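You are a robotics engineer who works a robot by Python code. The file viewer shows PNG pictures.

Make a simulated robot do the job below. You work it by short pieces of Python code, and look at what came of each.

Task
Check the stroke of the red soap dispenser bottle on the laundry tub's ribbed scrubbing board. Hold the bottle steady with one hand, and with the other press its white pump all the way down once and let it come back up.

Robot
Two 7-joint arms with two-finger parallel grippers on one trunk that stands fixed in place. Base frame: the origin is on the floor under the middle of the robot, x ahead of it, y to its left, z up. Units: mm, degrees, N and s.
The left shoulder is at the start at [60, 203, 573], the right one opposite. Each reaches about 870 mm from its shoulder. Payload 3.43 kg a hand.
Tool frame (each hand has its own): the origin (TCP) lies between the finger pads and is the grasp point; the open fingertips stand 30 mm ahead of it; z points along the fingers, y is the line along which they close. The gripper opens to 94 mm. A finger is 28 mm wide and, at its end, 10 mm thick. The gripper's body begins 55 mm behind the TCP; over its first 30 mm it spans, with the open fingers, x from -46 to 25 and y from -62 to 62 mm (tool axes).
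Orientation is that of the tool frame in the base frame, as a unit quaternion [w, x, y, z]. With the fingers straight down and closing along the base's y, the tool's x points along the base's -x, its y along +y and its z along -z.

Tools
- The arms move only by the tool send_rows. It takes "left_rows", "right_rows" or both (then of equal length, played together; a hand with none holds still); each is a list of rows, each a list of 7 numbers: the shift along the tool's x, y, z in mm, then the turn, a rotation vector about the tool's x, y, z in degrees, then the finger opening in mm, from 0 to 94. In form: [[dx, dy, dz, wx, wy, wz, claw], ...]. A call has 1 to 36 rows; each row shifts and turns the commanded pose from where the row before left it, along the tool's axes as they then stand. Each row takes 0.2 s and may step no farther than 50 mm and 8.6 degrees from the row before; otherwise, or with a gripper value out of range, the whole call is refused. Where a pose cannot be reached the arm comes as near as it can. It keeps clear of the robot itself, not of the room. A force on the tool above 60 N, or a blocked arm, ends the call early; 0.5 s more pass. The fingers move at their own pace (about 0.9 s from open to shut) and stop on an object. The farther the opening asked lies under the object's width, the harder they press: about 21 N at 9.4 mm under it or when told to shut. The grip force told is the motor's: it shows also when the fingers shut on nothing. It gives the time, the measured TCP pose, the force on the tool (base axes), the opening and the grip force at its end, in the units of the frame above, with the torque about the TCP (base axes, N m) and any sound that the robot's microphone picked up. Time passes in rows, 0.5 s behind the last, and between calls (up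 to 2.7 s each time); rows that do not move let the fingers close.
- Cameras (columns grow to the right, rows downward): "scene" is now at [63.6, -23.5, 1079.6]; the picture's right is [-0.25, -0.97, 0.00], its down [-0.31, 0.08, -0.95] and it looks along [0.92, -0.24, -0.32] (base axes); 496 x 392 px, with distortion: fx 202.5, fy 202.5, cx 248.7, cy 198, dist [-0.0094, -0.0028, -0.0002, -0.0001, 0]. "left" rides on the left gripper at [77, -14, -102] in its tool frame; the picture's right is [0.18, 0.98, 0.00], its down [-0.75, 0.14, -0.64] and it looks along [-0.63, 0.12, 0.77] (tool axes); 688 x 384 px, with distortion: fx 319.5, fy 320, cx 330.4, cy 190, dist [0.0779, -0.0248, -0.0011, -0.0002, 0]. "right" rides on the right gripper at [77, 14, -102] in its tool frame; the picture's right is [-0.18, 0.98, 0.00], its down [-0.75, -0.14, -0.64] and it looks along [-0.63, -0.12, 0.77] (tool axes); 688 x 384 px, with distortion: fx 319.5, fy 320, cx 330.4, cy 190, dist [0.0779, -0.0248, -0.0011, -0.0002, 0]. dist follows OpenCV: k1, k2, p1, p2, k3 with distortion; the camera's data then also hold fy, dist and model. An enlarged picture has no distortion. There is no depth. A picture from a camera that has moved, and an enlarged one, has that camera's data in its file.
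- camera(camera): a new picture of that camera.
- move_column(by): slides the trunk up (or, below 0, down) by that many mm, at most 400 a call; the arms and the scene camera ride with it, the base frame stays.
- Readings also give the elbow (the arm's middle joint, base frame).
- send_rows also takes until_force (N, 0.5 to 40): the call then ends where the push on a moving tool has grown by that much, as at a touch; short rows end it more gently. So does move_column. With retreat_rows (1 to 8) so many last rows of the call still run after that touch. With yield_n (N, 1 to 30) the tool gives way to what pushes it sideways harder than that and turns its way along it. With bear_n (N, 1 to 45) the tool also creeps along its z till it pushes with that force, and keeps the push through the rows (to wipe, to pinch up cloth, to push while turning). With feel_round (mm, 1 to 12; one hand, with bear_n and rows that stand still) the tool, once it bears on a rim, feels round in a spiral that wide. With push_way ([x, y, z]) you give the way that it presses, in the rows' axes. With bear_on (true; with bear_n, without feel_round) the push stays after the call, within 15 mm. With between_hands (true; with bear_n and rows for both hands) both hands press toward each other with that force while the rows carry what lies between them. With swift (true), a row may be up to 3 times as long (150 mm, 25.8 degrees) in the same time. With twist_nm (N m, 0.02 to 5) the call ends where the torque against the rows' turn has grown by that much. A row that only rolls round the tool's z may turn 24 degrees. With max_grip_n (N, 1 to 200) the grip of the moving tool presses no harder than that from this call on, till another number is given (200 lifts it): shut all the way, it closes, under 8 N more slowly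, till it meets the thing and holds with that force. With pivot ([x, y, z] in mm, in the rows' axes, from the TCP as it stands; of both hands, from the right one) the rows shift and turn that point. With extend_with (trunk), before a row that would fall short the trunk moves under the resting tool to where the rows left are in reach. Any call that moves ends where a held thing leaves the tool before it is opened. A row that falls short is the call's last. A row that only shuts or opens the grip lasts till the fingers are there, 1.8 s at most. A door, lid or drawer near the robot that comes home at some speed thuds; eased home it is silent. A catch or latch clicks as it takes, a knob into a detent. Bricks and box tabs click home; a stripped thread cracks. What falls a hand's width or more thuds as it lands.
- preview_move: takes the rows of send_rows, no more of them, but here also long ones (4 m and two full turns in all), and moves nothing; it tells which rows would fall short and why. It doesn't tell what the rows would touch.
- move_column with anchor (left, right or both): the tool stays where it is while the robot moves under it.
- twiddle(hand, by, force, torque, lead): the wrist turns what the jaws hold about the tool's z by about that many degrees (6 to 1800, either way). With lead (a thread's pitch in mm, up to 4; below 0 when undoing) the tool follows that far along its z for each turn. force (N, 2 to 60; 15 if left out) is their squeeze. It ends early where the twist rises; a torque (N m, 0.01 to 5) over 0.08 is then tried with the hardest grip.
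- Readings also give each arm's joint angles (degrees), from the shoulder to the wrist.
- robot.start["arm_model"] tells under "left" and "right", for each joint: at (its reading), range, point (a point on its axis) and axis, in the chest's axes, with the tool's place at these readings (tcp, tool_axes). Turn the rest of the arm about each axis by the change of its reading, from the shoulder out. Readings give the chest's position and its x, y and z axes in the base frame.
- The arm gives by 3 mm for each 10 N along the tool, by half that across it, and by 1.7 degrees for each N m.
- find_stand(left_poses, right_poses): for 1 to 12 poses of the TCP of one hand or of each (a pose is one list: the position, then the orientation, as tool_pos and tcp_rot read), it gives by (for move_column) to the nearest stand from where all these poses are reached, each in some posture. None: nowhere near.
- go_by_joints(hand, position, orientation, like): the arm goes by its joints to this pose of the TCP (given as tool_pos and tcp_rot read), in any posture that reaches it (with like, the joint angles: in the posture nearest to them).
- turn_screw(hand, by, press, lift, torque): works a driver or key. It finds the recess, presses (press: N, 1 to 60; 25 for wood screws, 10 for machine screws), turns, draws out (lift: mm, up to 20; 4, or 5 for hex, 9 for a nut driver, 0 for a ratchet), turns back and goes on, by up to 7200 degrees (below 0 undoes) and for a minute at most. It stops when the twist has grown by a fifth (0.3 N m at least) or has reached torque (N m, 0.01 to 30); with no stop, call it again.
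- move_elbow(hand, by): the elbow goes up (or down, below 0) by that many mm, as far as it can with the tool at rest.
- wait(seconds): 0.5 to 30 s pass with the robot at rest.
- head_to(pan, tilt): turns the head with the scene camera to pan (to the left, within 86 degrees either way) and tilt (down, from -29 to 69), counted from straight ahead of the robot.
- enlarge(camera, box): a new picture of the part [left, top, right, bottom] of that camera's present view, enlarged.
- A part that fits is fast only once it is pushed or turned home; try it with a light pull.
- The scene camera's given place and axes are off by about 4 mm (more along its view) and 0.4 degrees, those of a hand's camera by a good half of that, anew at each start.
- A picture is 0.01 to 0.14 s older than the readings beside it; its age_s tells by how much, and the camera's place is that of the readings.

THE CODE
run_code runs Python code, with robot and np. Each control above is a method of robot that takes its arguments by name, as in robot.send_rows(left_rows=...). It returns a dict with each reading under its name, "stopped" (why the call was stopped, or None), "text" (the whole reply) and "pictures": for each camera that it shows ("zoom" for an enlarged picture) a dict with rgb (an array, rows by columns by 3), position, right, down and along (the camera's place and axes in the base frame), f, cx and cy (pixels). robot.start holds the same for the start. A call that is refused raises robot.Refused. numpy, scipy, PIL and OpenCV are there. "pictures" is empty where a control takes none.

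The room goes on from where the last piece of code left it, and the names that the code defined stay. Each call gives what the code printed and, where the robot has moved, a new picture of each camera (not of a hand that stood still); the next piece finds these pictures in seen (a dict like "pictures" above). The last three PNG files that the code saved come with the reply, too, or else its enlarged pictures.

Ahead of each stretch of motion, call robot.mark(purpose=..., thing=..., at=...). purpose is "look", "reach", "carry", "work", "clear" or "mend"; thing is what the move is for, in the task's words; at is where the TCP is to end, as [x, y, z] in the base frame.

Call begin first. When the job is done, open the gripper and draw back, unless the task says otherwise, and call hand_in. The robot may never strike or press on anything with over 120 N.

Request:
begin()

```text
The code runs in /workdir/runs/start0.
t: 0.0
left_tool_pos: [424.6, 203.1, 856.2]
left_tcp_rot: [0.001, 0.0, 1.0, 0.0]
left_wrist_force: [-0.6, -0.3, 0.5]
left_torque: [0.01, 0.0, -0.03]
left_finger_gap: 93.7
left_grasp_force: 0.0
left_joint angles: [-28.2, 12.6, -4.5, 59.2, -19.2, 115.2, 16.5]
left_elbow: [157.8, 268.2, 895.7]
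right_tool_pos: [424.2, -203.1, 858.4]
right_tcp_rot: [0.0, 0.0, 1.0, 0.0]
right_wrist_force: [0.7, 0.2, 0.8]
right_torque: [-0.01, 0.0, 0.01]
right_finger_gap: 93.9
right_grasp_force: 0.0
right_joint angles: [-45.2, 13.8, -28.6, 59.0, -13.9, 114.1, 11.9]
right_elbow: [149.3, -251.0, 906.5]
trunk travel left (down, up): [-128.0, 122.0]
chest position: [1.8, -0.4, 571.8]
chest axes: [[1.0, 0.0, -0.002], [0.0, 1.0, 0.0], [0.002, 0.0, 1.0]]
head pan, tilt: [-14.5, 18.4]
at 0 s; pictures: scene, right, left
```

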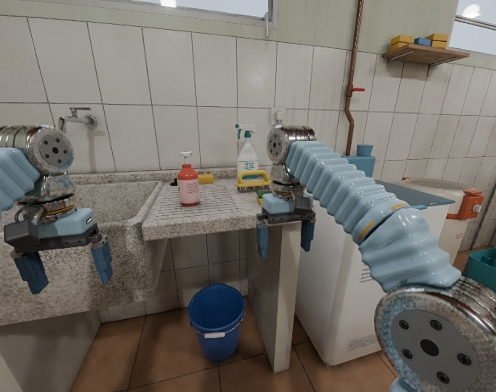

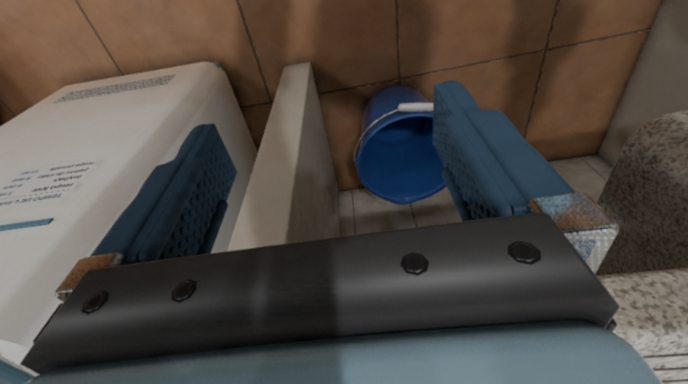

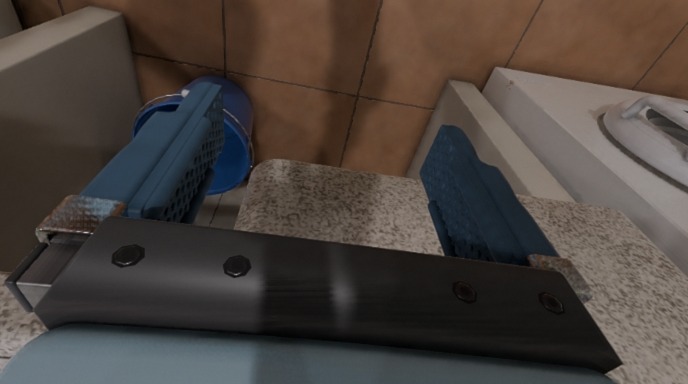

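```python
import json
print({k:v for k,v in robot.start.items() if k not in('pictures','text')})
for k,p in robot.start['pictures'].items():
    print(k,{a:b for a,b in p.items() if a!='rgb'})
z=robot.enlarge(camera='scene',box=[155,140,225,215])
print({a:b for a,b in z['pictures']['zoom'].items() if a!='rgb'})
z2=robot.enlarge(camera='scene',box=[120,110,300,260])
```

```text
{'stopped': None, 't': 0.0, 'left_tool_pos': [424.6, 203.1, 856.2], 'left_tcp_rot': [0.001, 0.0, 1.0, 0.0], 'left_wrist_force': [-0.6, -0.3, 0.5], 'left_torque': [0.01, 0.0, -0.03], 'left_finger_gap': 93.7, 'left_grasp_force': 0.0, 'left_joint angles': [-28.2, 12.6, -4.5, 59.2, -19.2, 115.2, 16.5], 'left_elbow': [157.8, 268.2, 895.7], 'right_tool_pos': [424.2, -203.1, 858.4], 'right_tcp_rot': [0.0, 0.0, 1.0, 0.0], 'right_wrist_force': [0.7, 0.2, 0.8], 'right_torque': [-0.01, 0.0, 0.01], 'right_finger_gap': 93.9, 'right_grasp_force': 0.0, 'right_joint angles': [-45.2, 13.8, -28.6, 59.0, -13.9, 114.1, 11.9], 'right_elbow': [149.3, -251.0, 906.5], 'trunk travel left (down, up)': [-128.0, 122.0], 'chest position': [1.8, -0.4, 571.8], 'chest axes': [[1.0, 0.0, -0.002], [0.0, 1.0, 0.0], [0.002, 0.0, 1.0]], 'head pan, tilt': [-14.5, 18.4], 'arm_model': {'left': {'at': [-28.16, 12.58, -4.52, 59.23, -19.24, 115.18, 16.49], 'range': [[-129.0, 129.0], [-84.0, 118.0], [-147.0, 147.0], [2.0, 147.0], [-164.0, 164.0], [-115.0, 115.0], [-172.0, 172.0]], 'point': [[59.2, 147.3, -150.9], [58.9, 202.8, 1.2], [78.4, 227.3, 99.3], [156.8, 268.4, 325.6], [233.9, 258.1, 400.2], [420.5, 202.8, 492.4], [420.7, 202.8, 422.4]], 'axis': [[-0.0019, 0.3429, 0.9394], [0.4725, 0.8282, -0.3014], [-0.1901, -0.2381, -0.9525], [0.4033, 0.8656, -0.2969], [-0.8664, 0.2567, -0.4284], [0.2837, 0.9589, 0.001], [-0.0034, 0.0, 1.0]], 'slides':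 [False, False, False, False, False, False, False], 'tcp': [421.2, 202.8, 287.4], 'tool_axes': [[-1.0, -0.0001, -0.0034], [-0.0001, 1.0, 0.0], [0.0034, 0.0, -1.0]]}, 'right': {'at': [-45.2, 13.8, -28.56, 58.98, -13.87, 114.12, 11.87], 'range': [[-129.0, 129.0], [-84.0, 118.0], [-147.0, 147.0], [2.0, 147.0], [-164.0, 164.0], [-115.0, 115.0], [-172.0, 172.0]], 'point': [[59.2, -147.3, -150.9], [58.9, -202.8, 1.2], [76.0, -220.8, 101.1], [150.2, -250.7, 330.5], [228.1, -243.2, 404.6], [420.2, -202.7, 493.4], [420.4, -202.7, 423.4]], 'axis': [[0.0019, 0.3429, -0.9394], [-0.7101, 0.6618, 0.2402], [0.1661, -0.1741, 0.9706], [-0.2966, 0.9299, 0.2175], [0.8916, 0.188, 0.4121], [-0.2059, 0.9786, -0.001], [0.0038, -0.0002, -1.0]], 'slides': [False, False, False, False, False, False, False], 'tcp': [420.9, -202.8, 288.4], 'tool_axes': [[-1.0, -0.0002, -0.0038], [-0.0002, 1.0, -0.0002], [0.0038, -0.0002, -1.0]]}}}
scene {'position': array([  63.6,  -23.5, 1079.6]), 'right': array([-2.499e-01, -9.683e-01,  5.000e-04]), 'down': array([-0.307 ,  0.0787, -0.9484]), 'along': array([ 0.9183, -0.2372, -0.3169]), 'f': 202.5, 'cx': 248.7, 'cy': 198.0, 'fy': 202.5, 'dist': array([-0.0094, -0.0028, -0.0002, -0.0001,  0.    ]), 'model': 'radial', 'age_s': 0.022}
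right {'position': array([ 347.5, -187.9,  958.2]), 'right': array([1.832e-01, 9.831e-01, 7.000e-04]), 'down': array([ 0.7531, -0.1408,  0.6428]), 'along': array([ 0.632 , -0.1171, -0.7661]), 'f': 319.5, 'cx': 330.4, 'cy': 190.0, 'fy': 320.0, 'dist': array([ 0.0779, -0.0248, -0.0011, -0.0002,  0.    ]), 'model': 'radial', 'age_s': 0.025}
left {'position': array([346.9, 189. , 958.1]), 'right': array([-1.836e-01,  9.830e-01,  5.000e-04]), 'down': array([0.753 , 0.1404, 0.6428]), 'along': array([ 0.6319,  0.1184, -0.766 ]), 'f': 319.5, 'cx': 330.4, 'cy': 190.0, 'fy': 320.0, 'dist': array([ 0.0779, -0.0248, -0.0011, -0.0002,  0.    ]), 'model': 'radial', 'age_s': 0.023}
{'position': array([  63.6,  -23.5, 1079.6]), 'right': array([-2.499e-01, -9.683e-01,  5.000e-04]), 'down': array([-0.307 ,  0.0787, -0.9484]), 'along': array([ 0.9183, -0.2372, -0.3169]), 'f': 1044.4, 'cx': 551.5, 'cy': 299.7, 'age_s': 0.022}
at 0 s; pictures: 002_zoom.png, 003_zoom.png
```

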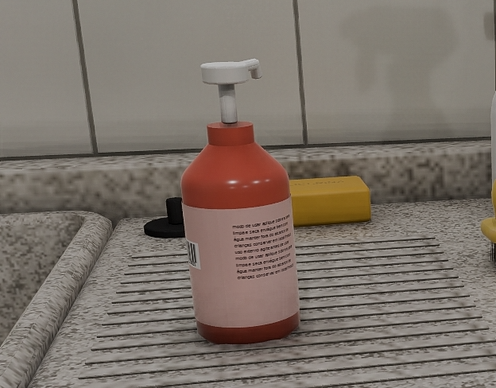

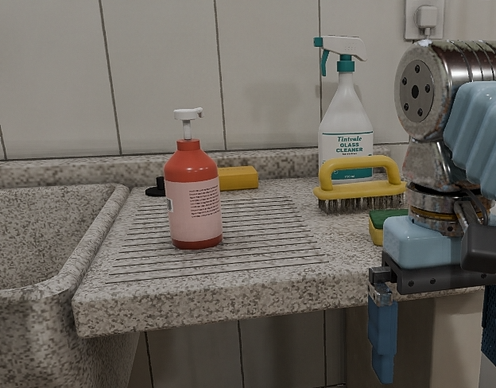

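```python
from PIL import Image
import cv2
from scipy.spatial.transform import Rotation as Rot
def zoom(cam,box):
    return robot.enlarge(camera=cam,box=box)['pictures']['zoom']
def ray(p,u,v):
    if 'dist' in p and p['dist'] is not None:
        K=np.array([[p['f'],0,p['cx']],[0,p.get('fy',p['f']),p['cy']],[0,0,1.]])
        x,y=cv2.undistortPoints(np.array([[[u,v]]],float),K,np.array(p['dist'],float))[0,0]
    else:
        x,y=(u-p['cx'])/p['f'],(v-p['cy'])/p['f']
    d=np.array(p['along'])+x*np.array(p['right'])+y*np.array(p['down'])
    return np.array(p['position'],float),d/np.linalg.norm(d)
def proj(p,X):
    d=np.array(X,float)-p['position']
    c=np.array([d@p['right'],d@p['down'],d@p['along']])
    x,y=c[0]/c[2],c[1]/c[2]
    if 'dist' in p and p['dist'] is not None:
        k1,k2,p1,p2,k3=p['dist']; r2=x*x+y*y; s=1+k1*r2+k2*r2*r2
        x,y=x*s+2*p1*x*y+p2*(r2+2*x*x), y*s+p1*(r2+2*y*y)+2*p2*x*y
    return np.array([p['cx']+p['f']*x,p['cy']+p.get('fy',p['f'])*y])
def tri(rs):
    A=np.zeros((3,3));b=np.zeros(3)
    for o,d in rs:
        M=np.eye(3)-np.outer(d,d);A+=M;b+=M@o
    X=np.linalg.solve(A,b)
    return X,[np.linalg.norm(np.cross(X-o,d)) for o,d in rs]
def save(p,name,s=1):
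    im=Image.fromarray(np.asarray(p['rgb']).astype(np.uint8))
    if s!=1: im=im.resize((im.width*s,im.height*s),Image.LANCZOS)
    im.save(name)
A0=zoom('scene',[150,145,228,210]); save(A0,'A0.png',2)
A1=zoom('scene',[168,145,208,177]); save(A1,'A1.png',2)
R0=zoom('right',[540,230,688,384]); save(R0,'R0.png',2)
for p in (A0,A1,R0): print({a:b for a,b in p.items() if a!='rgb'},p['rgb'].shape)
```

```text
{'position': array([  63.6,  -23.5, 1079.6]), 'right': array([-2.499e-01, -9.683e-01,  5.000e-04]), 'down': array([-0.307 ,  0.0787, -0.9484]), 'along': array([ 0.9183, -0.2372, -0.3169]), 'f': 1204.3, 'cx': 603.5, 'cy': 316.2, 'age_s': 0.022} (388, 496, 3)
{'position': array([  63.6,  -23.5, 1079.6]), 'right': array([-2.499e-01, -9.683e-01,  5.000e-04]), 'down': array([-0.307 ,  0.0787, -0.9484]), 'along': array([ 0.9183, -0.2372, -0.3169]), 'f': 2447.0, 'cx': 982.4, 'cy': 641.6, 'age_s': 0.022} (388, 496, 3)
{'position': array([ 347.5, -187.9,  958.2]), 'right': array([1.832e-01, 9.831e-01, 7.000e-04]), 'down': array([ 0.7531, -0.1408,  0.6428]), 'along': array([ 0.632 , -0.1171, -0.7661]), 'f': 825.8, 'cx': -202.7, 'cy': -98.8, 'age_s': 0.025} (382, 688, 3)
at 0 s; pictures: A0.png, A1.png, R0.png
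```

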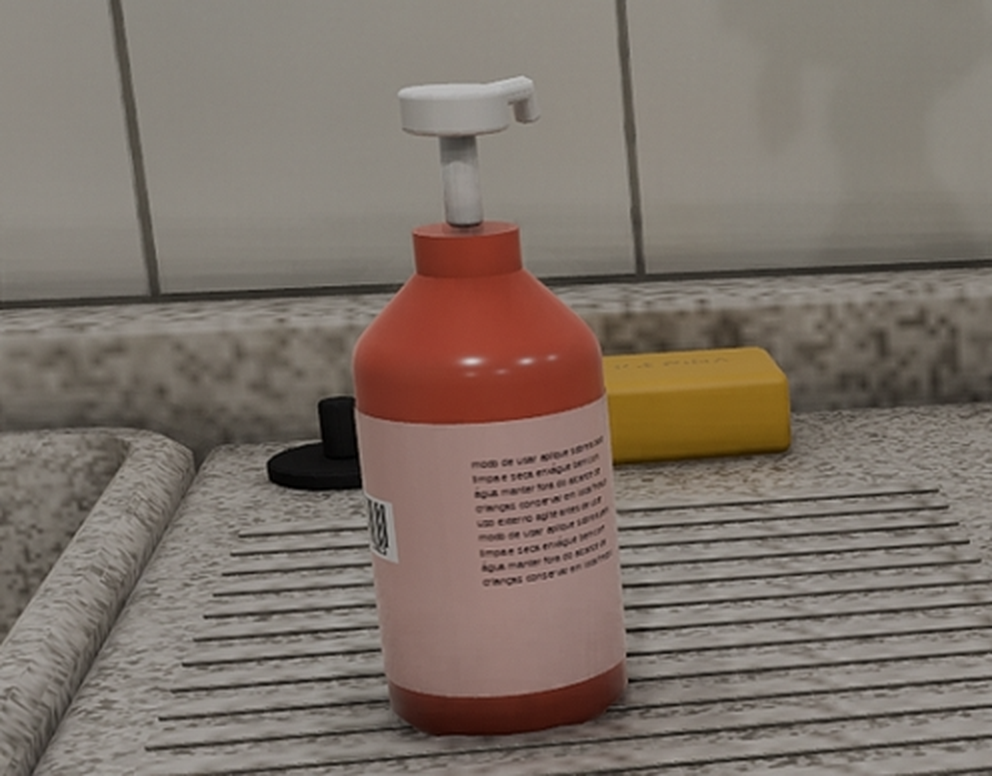

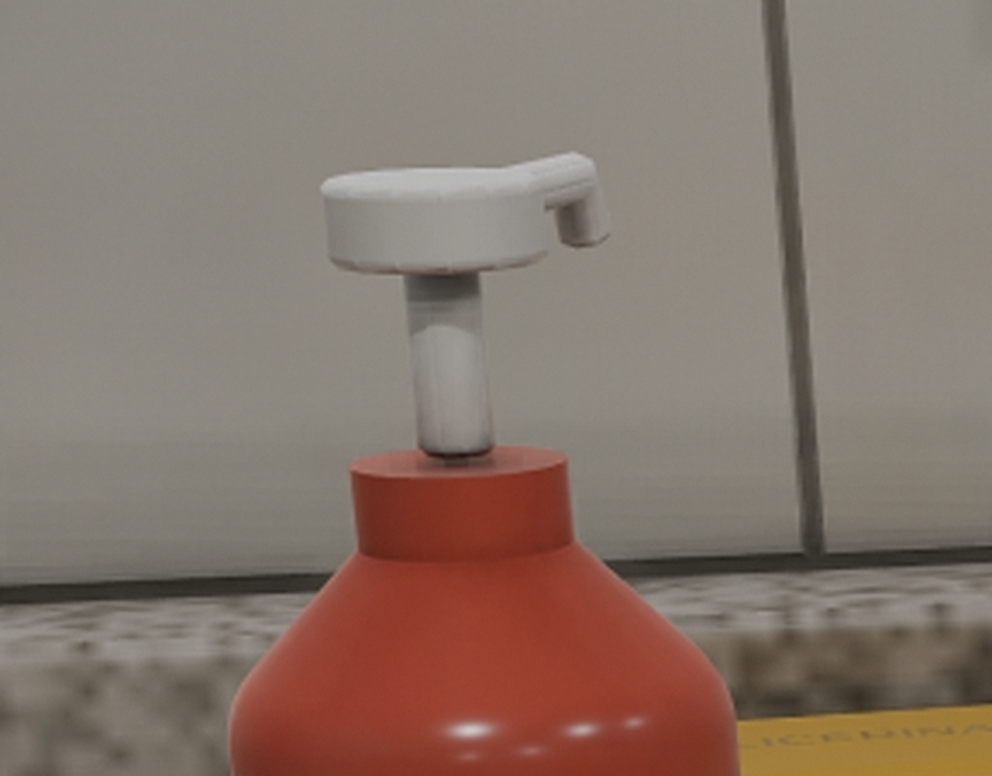

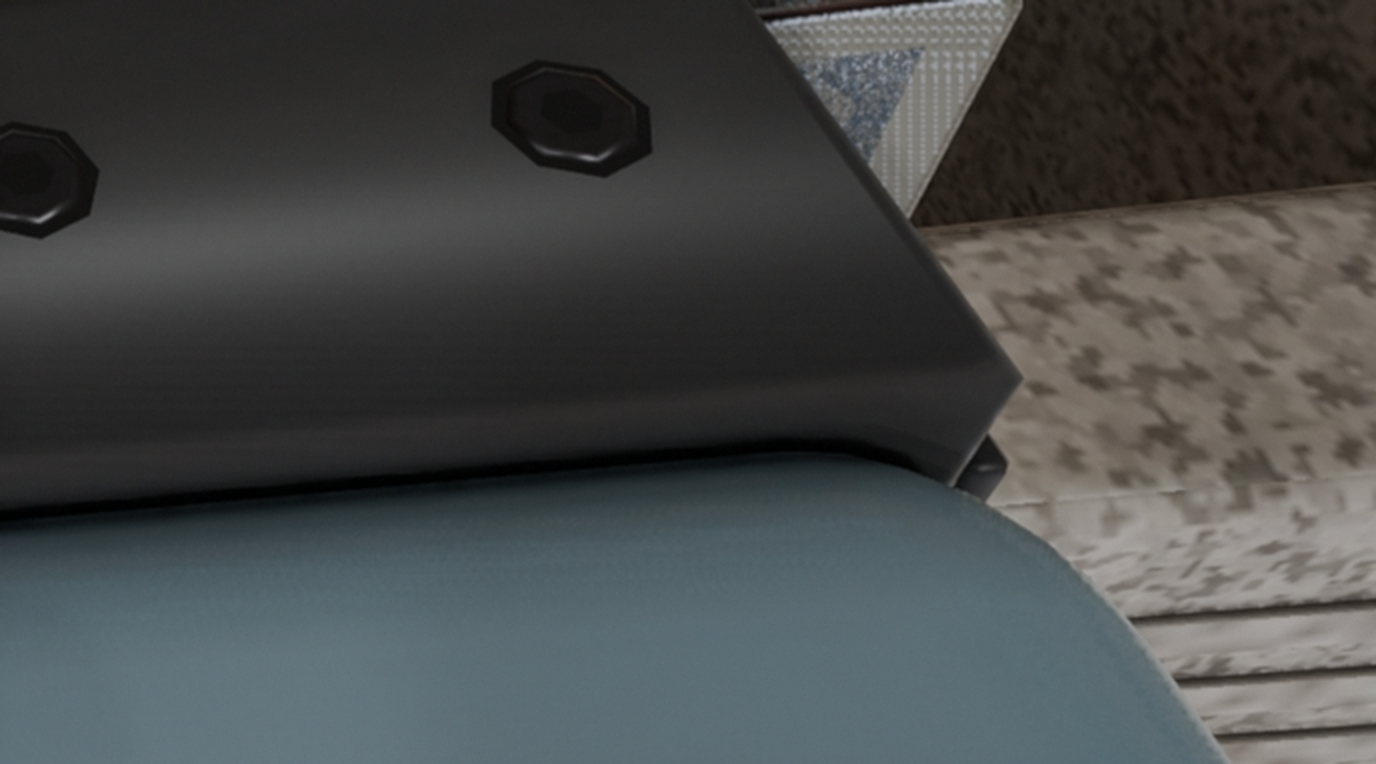

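```python
B0=zoom('scene',[135,190,265,250]); save(B0,'B0.png',2)
print({a:b for a,b in B0.items() if a!='rgb'})
for uv in [(1250/2,611/2),(1250/2,674/2),(1250/2,738/2),(1200/2,490/2),(1200/2,200/2)]:
    o,d=ray(R0,*uv); print(uv,d,d[2]/d[0])
```

```text
{'position': array([  63.6,  -23.5, 1079.6]), 'right': array([-2.499e-01, -9.683e-01,  5.000e-04]), 'down': array([-0.307 ,  0.0787, -0.9484]), 'along': array([ 0.9183, -0.2372, -0.3169]), 'f': 769.9, 'cx': 433.9, 'cy': 109.7, 'age_s': 0.022}
(625.0, 305.5) [ 0.79048684  0.53351615 -0.30081733] -0.38054691538218943
(625.0, 337.0) [ 0.8027505   0.52540855 -0.28202393] -0.3513220210704716
(625.0, 369.0) [ 0.81453372  0.51701912 -0.26310844] -0.32301724862820275
(600.0, 245.0) [ 0.77196652  0.53581148 -0.34201426] -0.4430428647137577
(600.0, 100.0) [ 0.70045872  0.56849597 -0.43147411] -0.6159879240215659
at 0 s; pictures: B0.png
```

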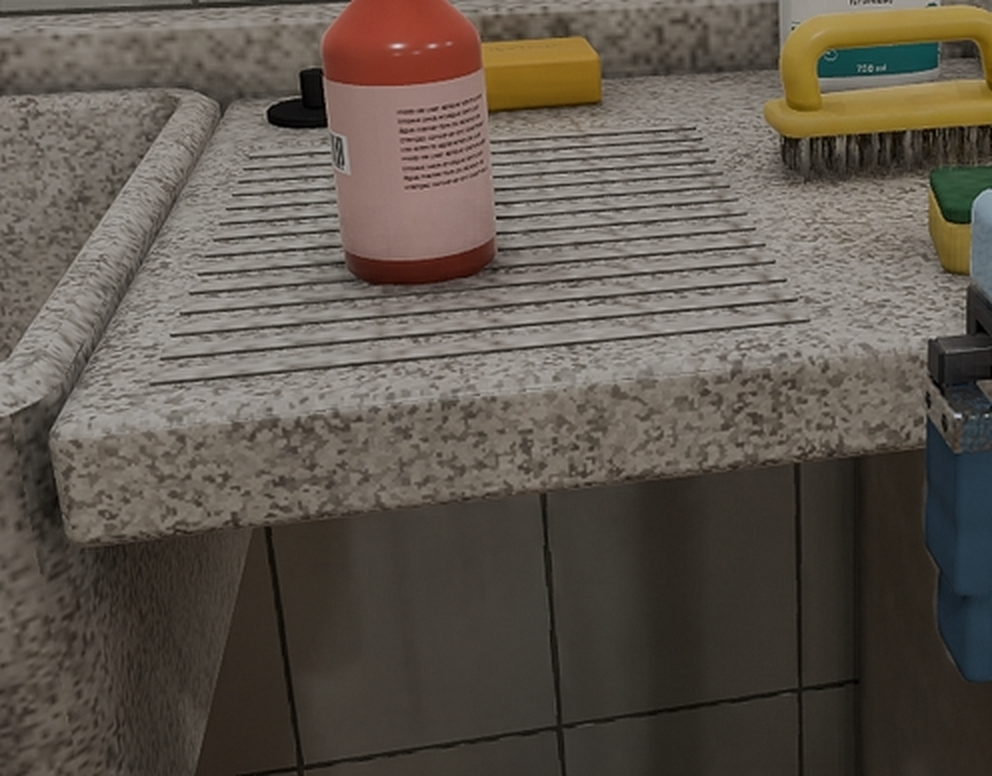

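```python
for us,ur in [((480,351),(1250,611)),((480,500),(1200,200)),((480,392),(1200,490))]:
    o1,d1=ray(B0,us[0]/2,us[1]/2); o2,d2=ray(R0,ur[0]/2,ur[1]/2)
    s1,s2=d1[2]/d1[0],d2[2]/d2[0]
    x=(o2[2]-o1[2]+s1*o1[0]-s2*o2[0])/(s1-s2); print(s1,s2,x,o1[2]+s1*(x-o1[0]))
def frame(yaw,pitch,roll=0):
    # fingers along yaw, pitched down by pitch; closing horizontally; camera (+x) on top for roll=0 
    y,p=np.radians(yaw),np.radians(pitch)
    z=np.array([np.cos(y)*np.cos(p),np.sin(y)*np.cos(p),-np.sin(p)])
    x=np.array([np.cos(y)*np.sin(p),np.sin(y)*np.sin(p),np.cos(p)])
    R=np.column_stack([x,np.cross(z,x),z])
    return R@Rot.from_euler('z',roll,degrees=True).as_matrix()
def quat(R):
    q=Rot.from_matrix(R).as_quat(); return [float(q[3]),float(q[0]),float(q[1]),float(q[2])]
def mat(q): return Rot.from_quat([q[1],q[2],q[3],q[0]]).as_matrix()
def pose(p,R): return [float(a) for a in p]+quat(R)
for zb in (820,850,880):
    o,d=ray(A0,508/2,700/2); X=o+d*(zb-o[2])/d[2]
    o,d=ray(A1,432/2,182/2); T=o+d*(X[0]-o[0])/d[0]
    print(zb,X.round(),T.round())
    for roll in (0,180):
        try:
            r=robot.find_stand(left_poses=[pose(X+[0,0,55],frame(-35,10,roll))],right_poses=[pose(T+[-10,-5,30],frame(30,15,roll)),pose(T+[-10,-5,-10],frame(30,15,roll))])
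            print(roll,r['text'])
        except robot.Refused as e: print(e)
```

```text
-0.41683949352045846 -0.38054691538218943 431.79458436064755 926.1219559381319
-0.5294047575665373 -0.6159879240215659 681.2601505732608 752.6077777272519
-0.44710941062006254 -0.4430428647137577 -1013.4490222292427 1561.1587535378312
820 [806.  11. 820.] [ 806.   10. 1007.]
0 by: None
180 by: None
850 [720.   7. 850.] [ 720.    6. 1016.]
0 by: None
180 by: None
880 [634.   3. 880.] [ 634.    2. 1024.]
0 by: 100.0
180 by: 100.0
at 0 s; pictures: scene
```

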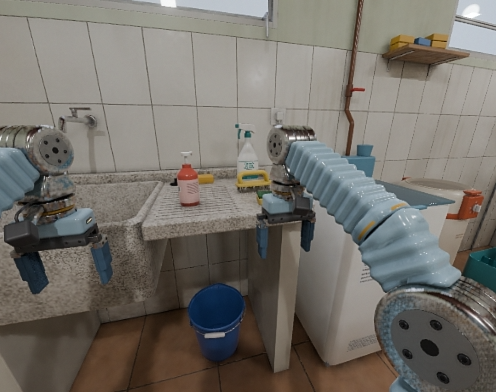

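```python
robot.mark(purpose='reach',thing='red soap dispenser bottle',at=[425,203,976])
r=robot.move_column(by=120); print(r['text'])
C0=zoom('scene',[148,178,226,243]); save(C0,'C0.png',2)
print({a:b for a,b in C0.items() if a!='rgb'})
```

```text
t: 1.9
left_tool_pos: [423.6, 203.3, 974.9]
left_tcp_rot: [0.0, -0.001, 1.0, 0.0]
left_wrist_force: [-0.5, 0.5, 0.5]
left_torque: [0.0, -0.01, 0.01]
left_finger_gap: 93.7
left_grasp_force: 0.0
left_joint angles: [-28.3, 12.6, -4.7, 59.2, -19.2, 115.3, 16.5]
left_elbow: [159.2, 268.6, 1014.1]
right_tool_pos: [426.6, -202.3, 977.0]
right_tcp_rot: [-0.001, 0.0, 1.0, 0.0]
right_wrist_force: [0.2, 0.2, -0.5]
right_torque: [0.0, 0.03, 0.04]
right_finger_gap: 93.9
right_grasp_force: 0.1
right_joint angles: [-44.8, 13.8, -27.9, 58.7, -14.0, 114.4, 12.0]
right_elbow: [152.9, -252.5, 1021.4]
trunk travel left (down, up): [-248.0, 2.0]
chest position: [1.6, -0.6, 690.9]
chest axes: [[1.0, 0.0, -0.0021], [0.0, 1.0, 0.0], [0.0021, 0.0, 1.0]]
head pan, tilt: [-14.5, 18.4]
{'position': array([  64. ,  -23.6, 1198.7]), 'right': array([-2.499e-01, -9.683e-01,  6.000e-04]), 'down': array([-0.3071,  0.0787, -0.9484]), 'along': array([ 0.9183, -0.2372, -0.3171]), 'f': 1204.3, 'cx': 615.8, 'cy': 119.2, 'age_s': 0.028}
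at 2 s; pictures: scene, right, left, C0.png
```

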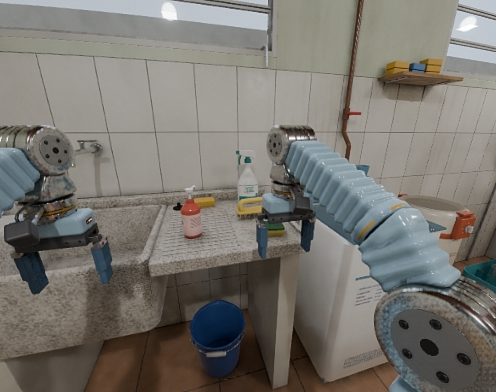

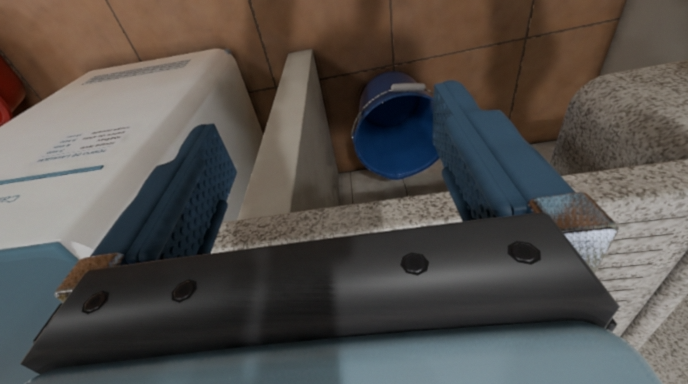

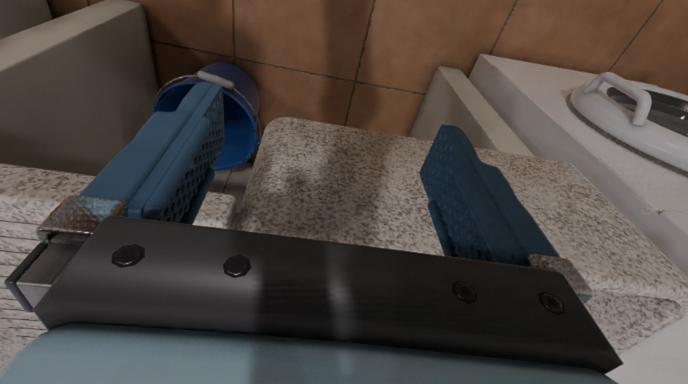

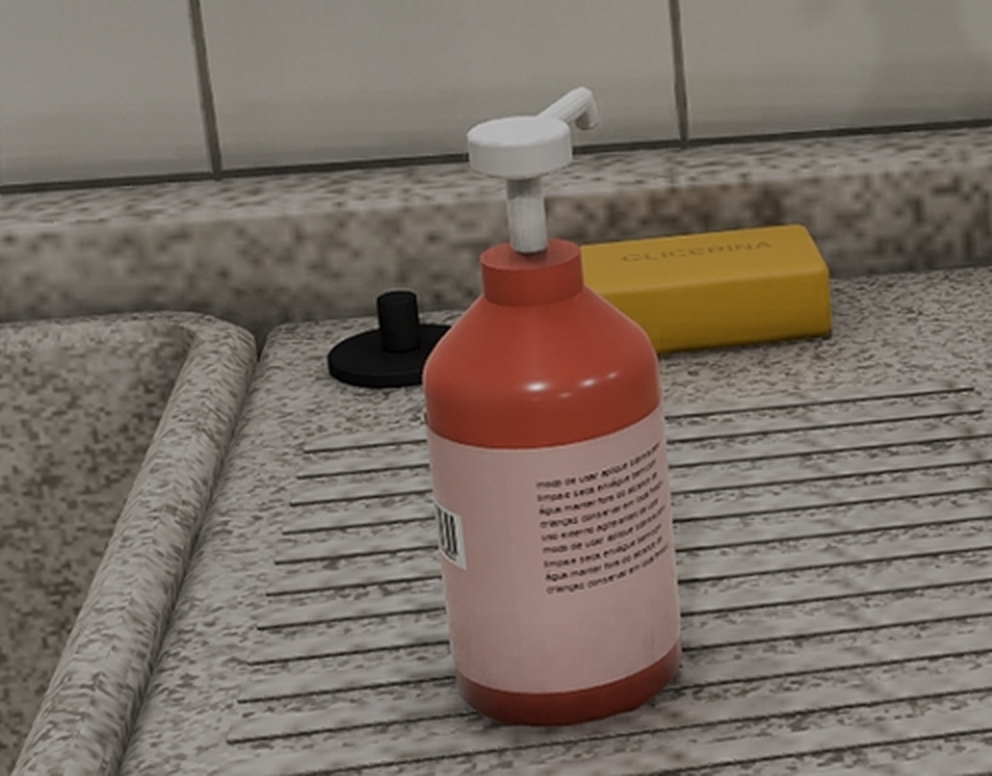

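```python
C1=zoom('scene',[171,180,211,212]); save(C1,'C1.png',2)
pairs={'top':((454,94),(519,132)),'collar':((466,229),(530,256)),'nozzle':((528,120),(588,126)),'plug':((336,401),(397,297)),'ribL':((239,535),(304,451)),'ribR':((938,490),(972,388)),'tile':((153,294),(217,176)),'text':((472,465),(537,485))}
for k,(a,b) in pairs.items():
    X,e=tri([ray(A0,a[0]/2,a[1]/2),ray(C0,b[0]/2,b[1]/2)]); print(k,X.round(1),np.round(e,2))
```

```text
top [ 744.2    7.3 1012.5] [0.12 0.12]
collar [738.4   7.3 977.6] [0.12 0.12]
nozzle [ 791.4  -10.5 1000. ] [0.12 0.12]
plug [1027.9   73.8  869.7] [0.56 0.56]
ribL [941.7 103.2 842.2] [0.01 0.01]
ribR [ 943.4 -145.3  841.6] [0.2 0.2]
tile [1126.7  150.4  897.1] [0.28 0.28]
text [708.6  10.1 920.1] [0.02 0.02]
at 2 s; pictures: C1.png
```

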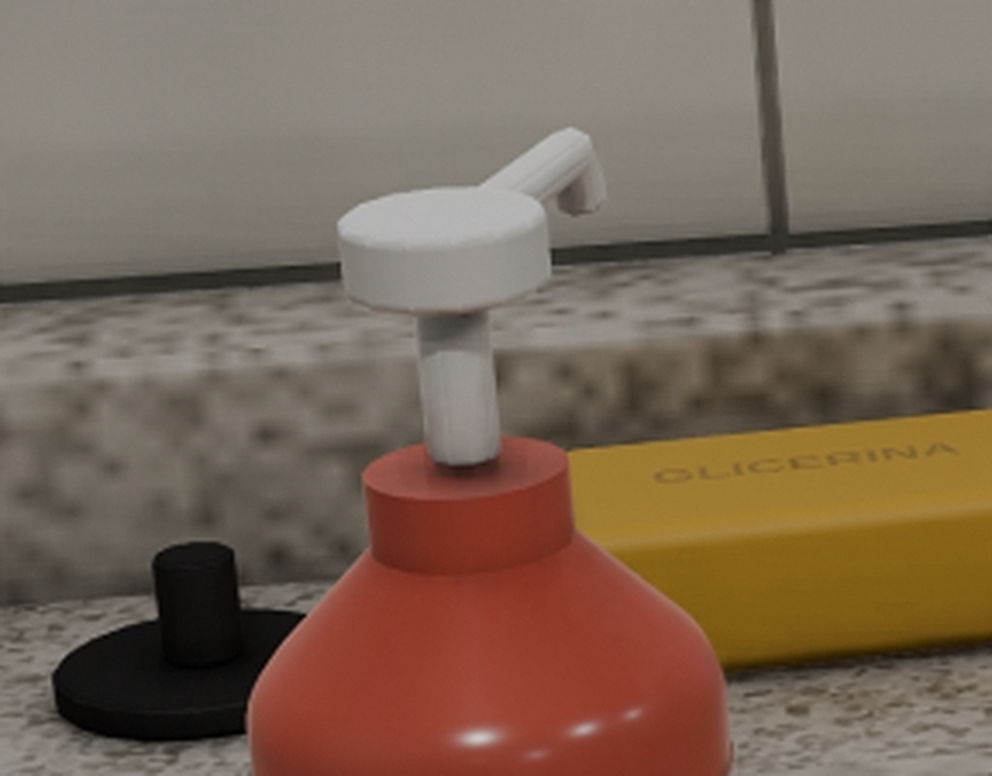

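```python
H0=zoom('scene',[0,115,170,300]); save(H0,'H0.png',2)
H1=zoom('scene',[200,115,360,270]); save(H1,'H1.png',2)
B1=zoom('scene',[120,180,290,290]); save(B1,'B1.png',2)
S1=seen['scene']
for h,p in (('left',[423.6,203.3,974.9]),('right',[426.6,-202.3,977])):
    R=mat([0,0,1,0]); c=np.array(p)+R@[77,-14 if h=='left' else 14,-102]
    print(h,c,2*proj(H0 if h=='left' else H1,c))
```

```text
left [ 346.6  189.3 1076.9] [163.04558807 498.89797895]
right [ 349.6 -188.3 1079. ] [600.39802366 453.19512555]
at 2 s; pictures: H0.png, H1.png, B1.png
```

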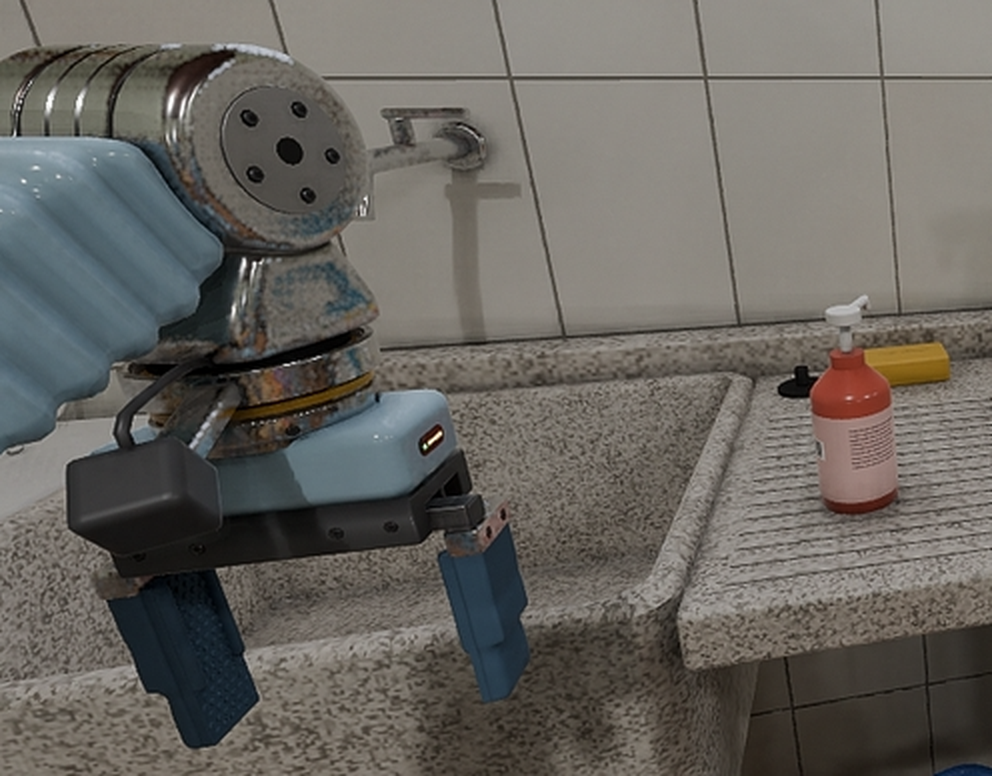

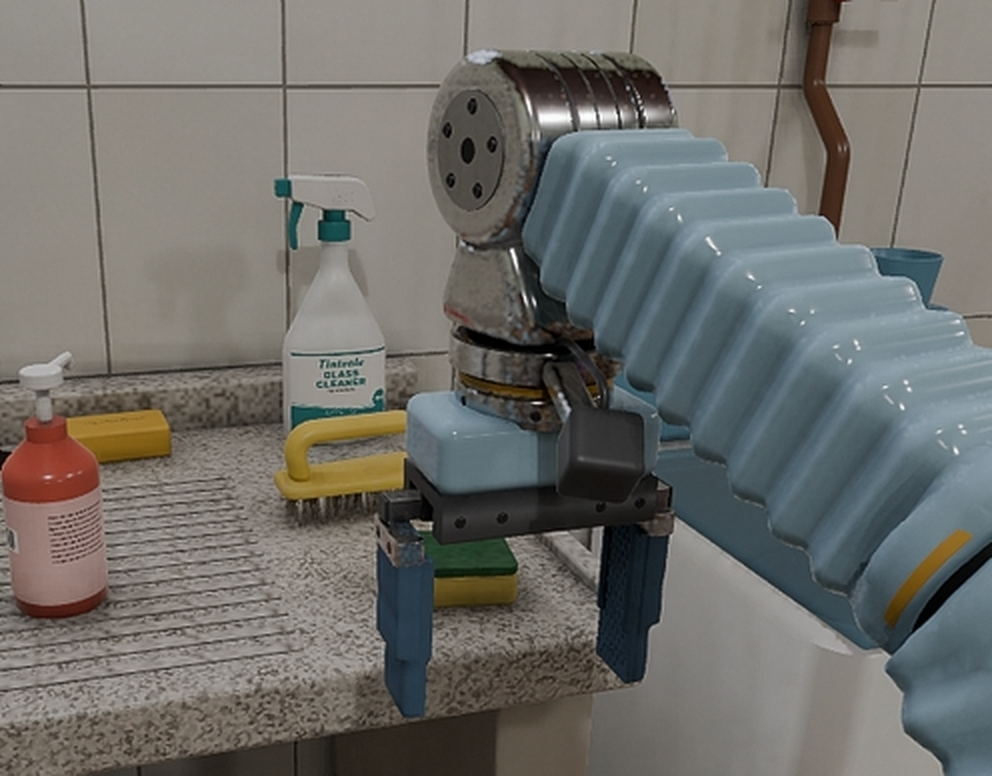

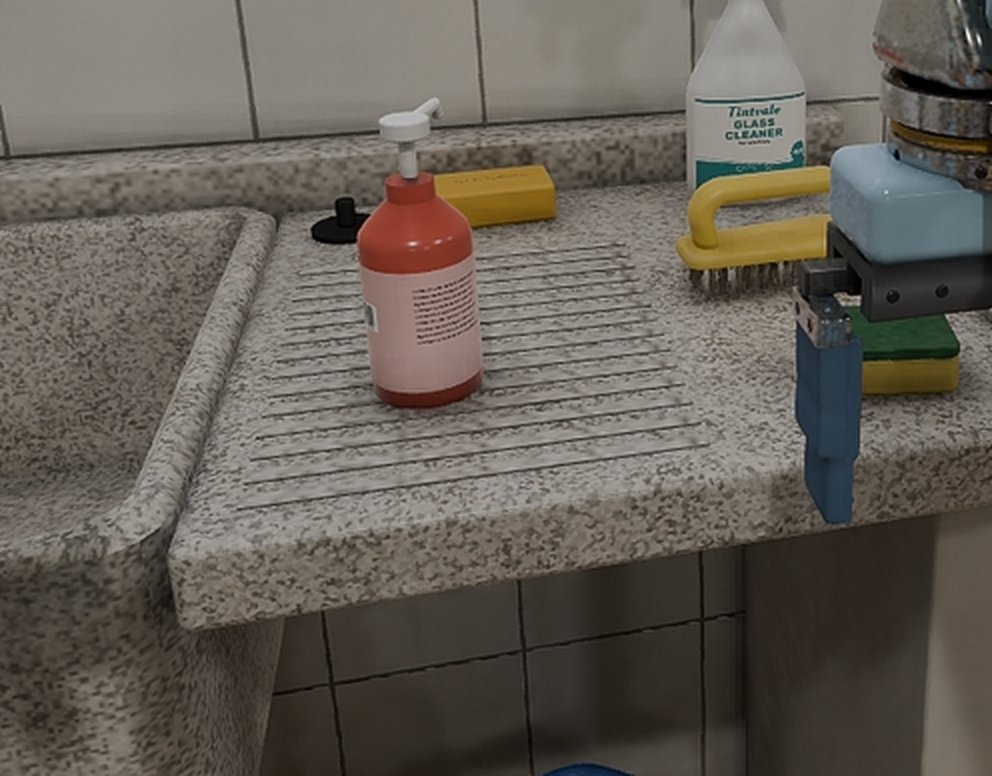

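```python
def onz(p,u,v,z):
    o,d=ray(p,u/2,v/2); return (o+d*(z-o[2])/d[2]).round(1)
print('front-left corner',onz(B1,172,550,842),'front edge',onz(B1,700,480,842),'sponge',onz(B1,955,390,842),'brush',onz(B1,692,295,842))
print('rib1 L',tri([ray(B0,152/2,384/2),ray(B1,238/2,509/2)]))
print('rib1 R',tri([ray(B0,808/2,321/2),ray(B1,708/2,446/2)]))
print('rim back corner',tri([ray(A0,150/2,432/2),ray(C0,205/2,314/2)]))
print('base front',onz(C0,560,724,842),onz(A0,505,736,842))
ax=np.array([741,7.])
for uv,n in (((424,385),'shoulderL'),((661,365),'shoulderR'),((458,680),'baseL'),((680,660),'baseR')):
    o,d=ray(C0,uv[0]/2,uv[1]/2); print(n,(o+d*(ax[0]-o[0])/d[0]).round(1))
for yl,pl in ((-35,25),(-45,25),(-50,25),(-45,30)):
    r=robot.find_stand(left_poses=[pose([739,9,910],frame(yl,pl,180))]); print('L',yl,pl,r['text'])
for yr,pr in ((20,5),(30,0),(30,5),(30,10),(35,5),(40,0),(40,5),(25,15),(20,20)):
    R=frame(yr,pr,180); p=np.array([741,7,1013.])-R@[14,0,20]
    r=robot.find_stand(right_poses=[pose(p+[0,0,15],R),pose(p-[0,0,25],R)]); print('R',yr,pr,r['text'])
F0=zoom('scene',[245,205,285,265]); save(F0,'F0.png',2)
F1=zoom('scene',[80,225,125,290]); save(F1,'F1.png',2)
F2=zoom('scene',[5,240,60,300]); save(F2,'F2.png',2)
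```

```text
front-left corner [603.6 128.7 842. ] front edge [ 598.5 -133.2  842. ] sponge [ 655.2 -305.7  842. ] brush [ 832.8 -177.4  842. ]
rib1 L (array([631.54958466, 102.28697839, 842.27461575]), [np.float64(0.27654503189684687), np.float64(0.2765450318967845)])
rib1 R (array([ 627.55536659, -144.14672075,  843.84173674]), [np.float64(0.1262554820003421), np.float64(0.12625548200029424)])
rim back corner (array([1093.56678238,  155.26994976,  846.69900562]), [np.float64(1.611223867059335), np.float64(1.611223867059483)])
base front [713.6  10.5 842. ] [712.9   8.6 842. ]
shoulderL [741.   39.9 940.5]
shoulderR [741.  -26.2 940.2]
baseL [741.   39.8 845.8]
baseR [741.  -24.8 843.8]
L -35 25 by: 0.0
L -45 25 by: 0.0
L -50 25 by: None
L -45 30 by: None
R 20 5 by: 0.0
R 30 0 by: 0.0
R 30 5 by: 0.0
R 30 10 by: None
R 35 5 by: 0.0
R 40 0 by: 0.0
R 40 5 by: None
R 25 15 by: None
R 20 20 by: None
at 2 s; pictures: scene, F0.png, F1.png, F2.png
```

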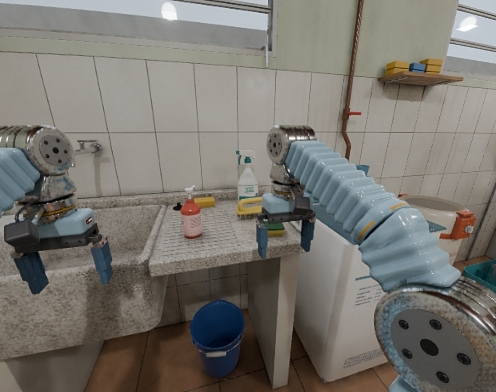

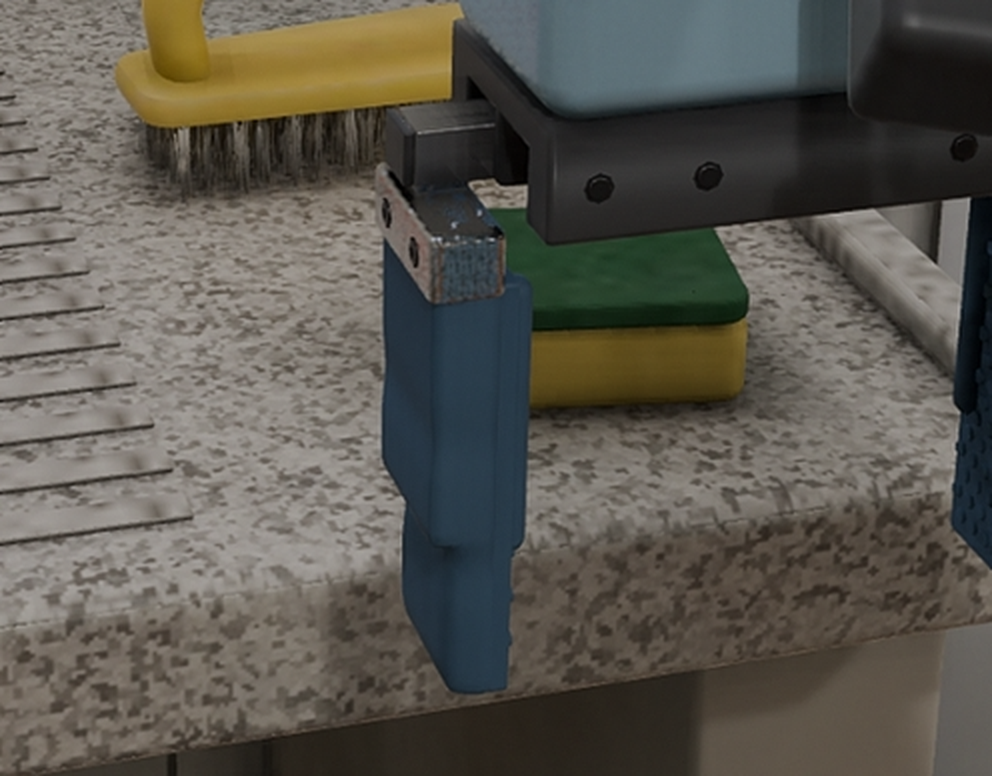

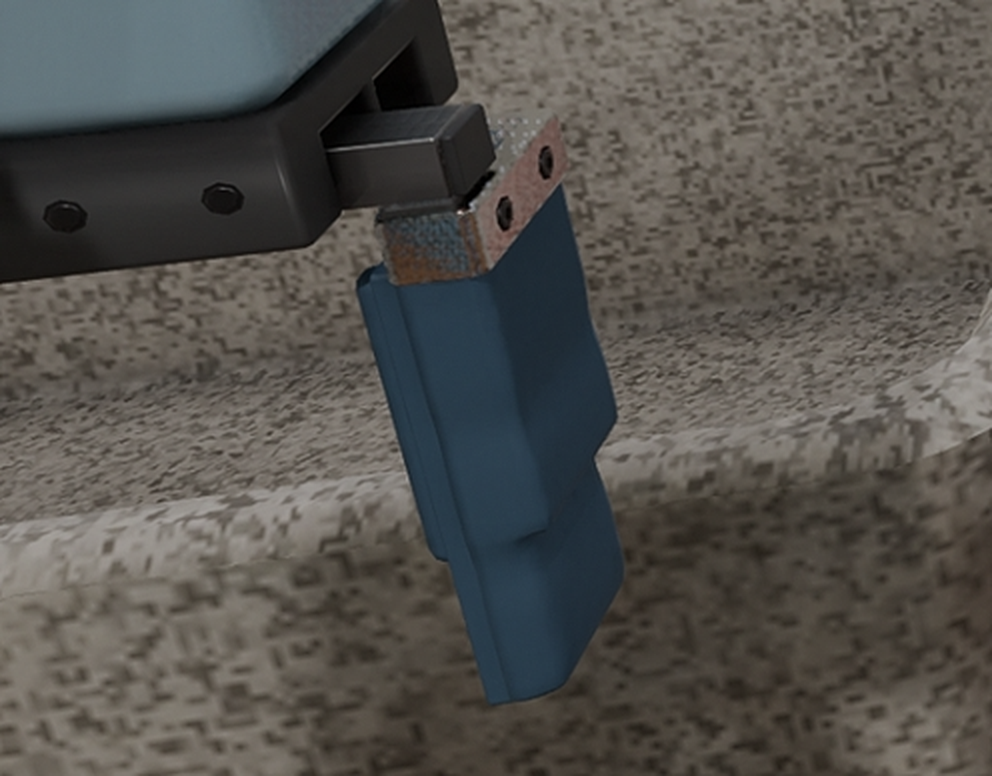

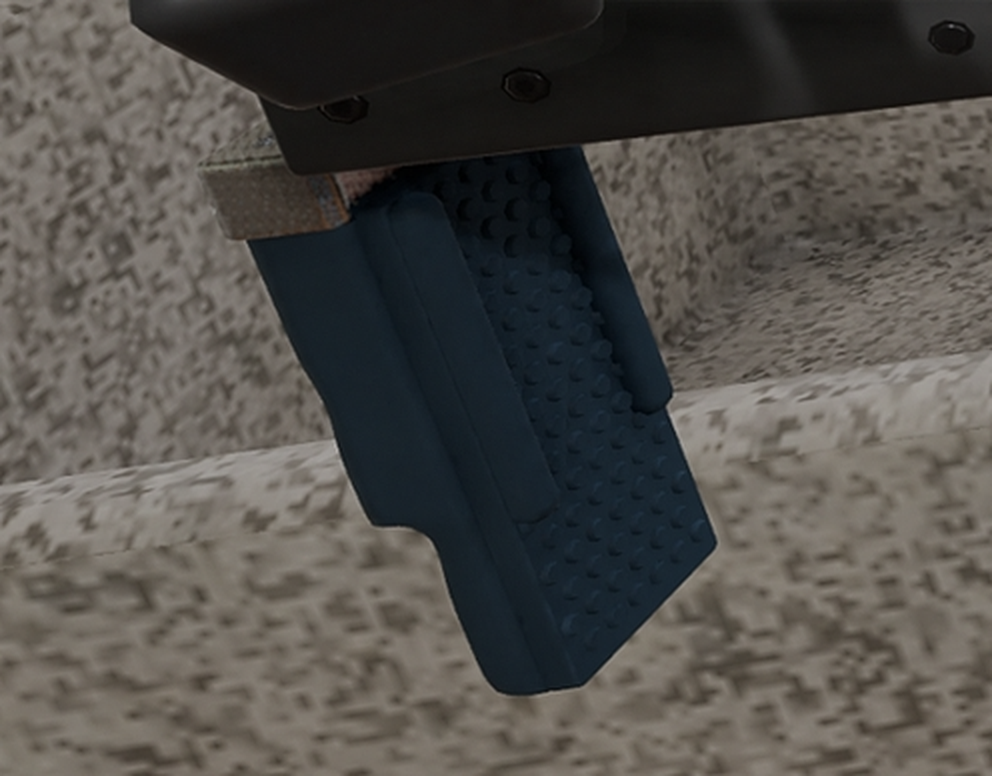

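```python
last=r0=robot.wait(seconds=0.5) if False else None
cur={'left':(np.array([423.6,203.3,974.9]),mat([0,-0.001,1,0])),'right':(np.array([426.6,-202.3,977.0]),mat([-0.001,0,1,0]))}
def rows_from(p0,R0,poses,claws):
    rows=[];p,R=np.array(p0,float),R0
    for (q,Q),c in zip(poses,claws):
        d=R.T@(np.array(q)-p); w=Rot.from_matrix(R.T@Q).as_rotvec(degrees=True)
        rows.append([float(a) for a in d]+[float(a) for a in w]+[float(c)]); p,R=np.array(q,float),Q
    return rows
def ease(n):
    t=np.arange(1,n+1)/n; return 0.5*t+0.5*(3*t*t-2*t**3)
def path(p0,R0,p1,R1,n,via=None):
    w=Rot.from_matrix(R0.T@R1).as_rotvec(); out=[]
    for s in ease(n):
        p=(1-s)*p0+s*p1 if via is None else (1-s)**2*p0+2*s*(1-s)*via+s*s*p1
        out.append((p,R0@Rot.from_rotvec(w*s).as_matrix()))
    return out
AX=np.array([743,7.3]); ZT=1013
RL=frame(-42,24,180); RR=frame(32,4,180)
gL=np.array([AX[0],AX[1],911])-RL[:,2]*4
preL=gL-RL[:,2]*95
tR=np.array([AX[0],AX[1],ZT])-RR@[14,0,25]
hz=np.array([RR[0,2],RR[1,2],0]);hz/=np.linalg.norm(hz)
preR=tR-hz*85+[0,0,12]
print(gL,preL,tR,preR)
n=14
PL=path(*cur['left'],preL,RL,n,via=preL-RL[:,2]*90); PR=path(*cur['right'],preR,RR,n,via=preR-hz*100)
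PL2=path(preL,RL,gL,RL,4); PR2=[(preR,RR)]*4
PR3=path(preR,RR,tR+[0,0,12],RR,4)+path(tR+[0,0,12],RR,tR-[0,0,26],RR,4); PL3=[(gL,RL)]*8
lr=rows_from(*cur['left'],PL+PL2+PL3,[94]*18+[66]*8); rr=rows_from(*cur['right'],PR+PR2+PR3,[0]*26)
print(np.round([[np.linalg.norm(a[:3]),np.linalg.norm(a[3:6]),np.linalg.norm(b[:3]),np.linalg.norm(b[3:6])] for a,b in zip(lr,rr)],1).max(0))
print(robot.preview_move(left_rows=lr,right_rows=rr)['text'])
```

```text
[740.28441368   9.7451249  912.62694657] [675.78923861  67.81684137 951.26692766] [ 722.67863849   -5.398196   1028.70980855] [ 650.59455031  -50.44133346 1040.70980855]
[28.2  6.8 26.1  8.1]
every row is in reach
at 2 s; pictures: scene
```

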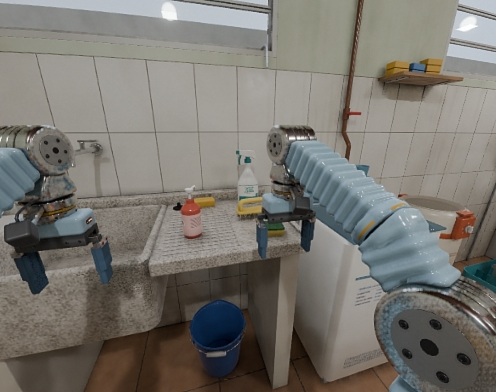

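```python
robot.mark(purpose='reach',thing='red soap dispenser bottle',at=[float(a) for a in preL])
lr=rows_from(*cur['left'],PL,[94]*n); rr=rows_from(*cur['right'],PR,[max(0,94-12*(i+1)) for i in range(n)])
r=robot.send_rows(left_rows=lr,right_rows=rr); print(r['text'])
def st(r,h): return np.array(r[h+'_tool_pos']),mat(r[h+'_tcp_rot'])
for h,(p,R) in (('left',PL[-1]),('right',PR[-1])):
    q,Q=st(r,h); print(h,(q-p).round(1),Rot.from_matrix(R.T@Q).as_rotvec(degrees=True).round(2))
```

```text
t: 5.9
left_tool_pos: [675.2, 65.4, 953.4]
left_tcp_rot: [0.507, 0.302, 0.783, -0.196]
left_wrist_force: [0.5, -0.7, -0.8]
left_torque: [0.05, 0.03, 0.0]
left_finger_gap: 93.7
left_grasp_force: 0.1
left_joint angles: [-4.2, 24.8, 17.3, 68.1, 10.1, 36.4, -39.9]
left_elbow: [233.0, 277.8, 978.8]
right_tool_pos: [646.3, -49.3, 1043.7]
right_tcp_rot: [0.656, -0.202, 0.703, 0.187]
right_wrist_force: [-0.8, 0.5, -0.1]
right_torque: [-0.03, 0.0, 0.01]
right_finger_gap: 0.0
right_grasp_force: 16.4
right_joint angles: [-15.1, 15.3, 9.4, 80.0, 24.9, 10.2, -45.9]
right_elbow: [180.9, -277.1, 1007.2]
left joints allow a turn about the tool's z of: [170.0, -230.0]
right joints allow a turn about the tool's z of: [250.0, -200.0]
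trunk travel left (down, up): [-248.0, 2.0]
chest position: [1.9, -0.5, 690.8]
chest axes: [[1.0, 0.0, -0.0025], [0.0, 1.0, -0.0001], [0.0025, 0.0001, 1.0]]
head pan, tilt: [-14.5, 18.4]
left [-0.6 -2.4  2.1] [0.21 0.14 0.05]
right [-4.3  1.1  3. ] [ 0.06 -0.   -0.12]
at 6 s; pictures: scene, right, left
```

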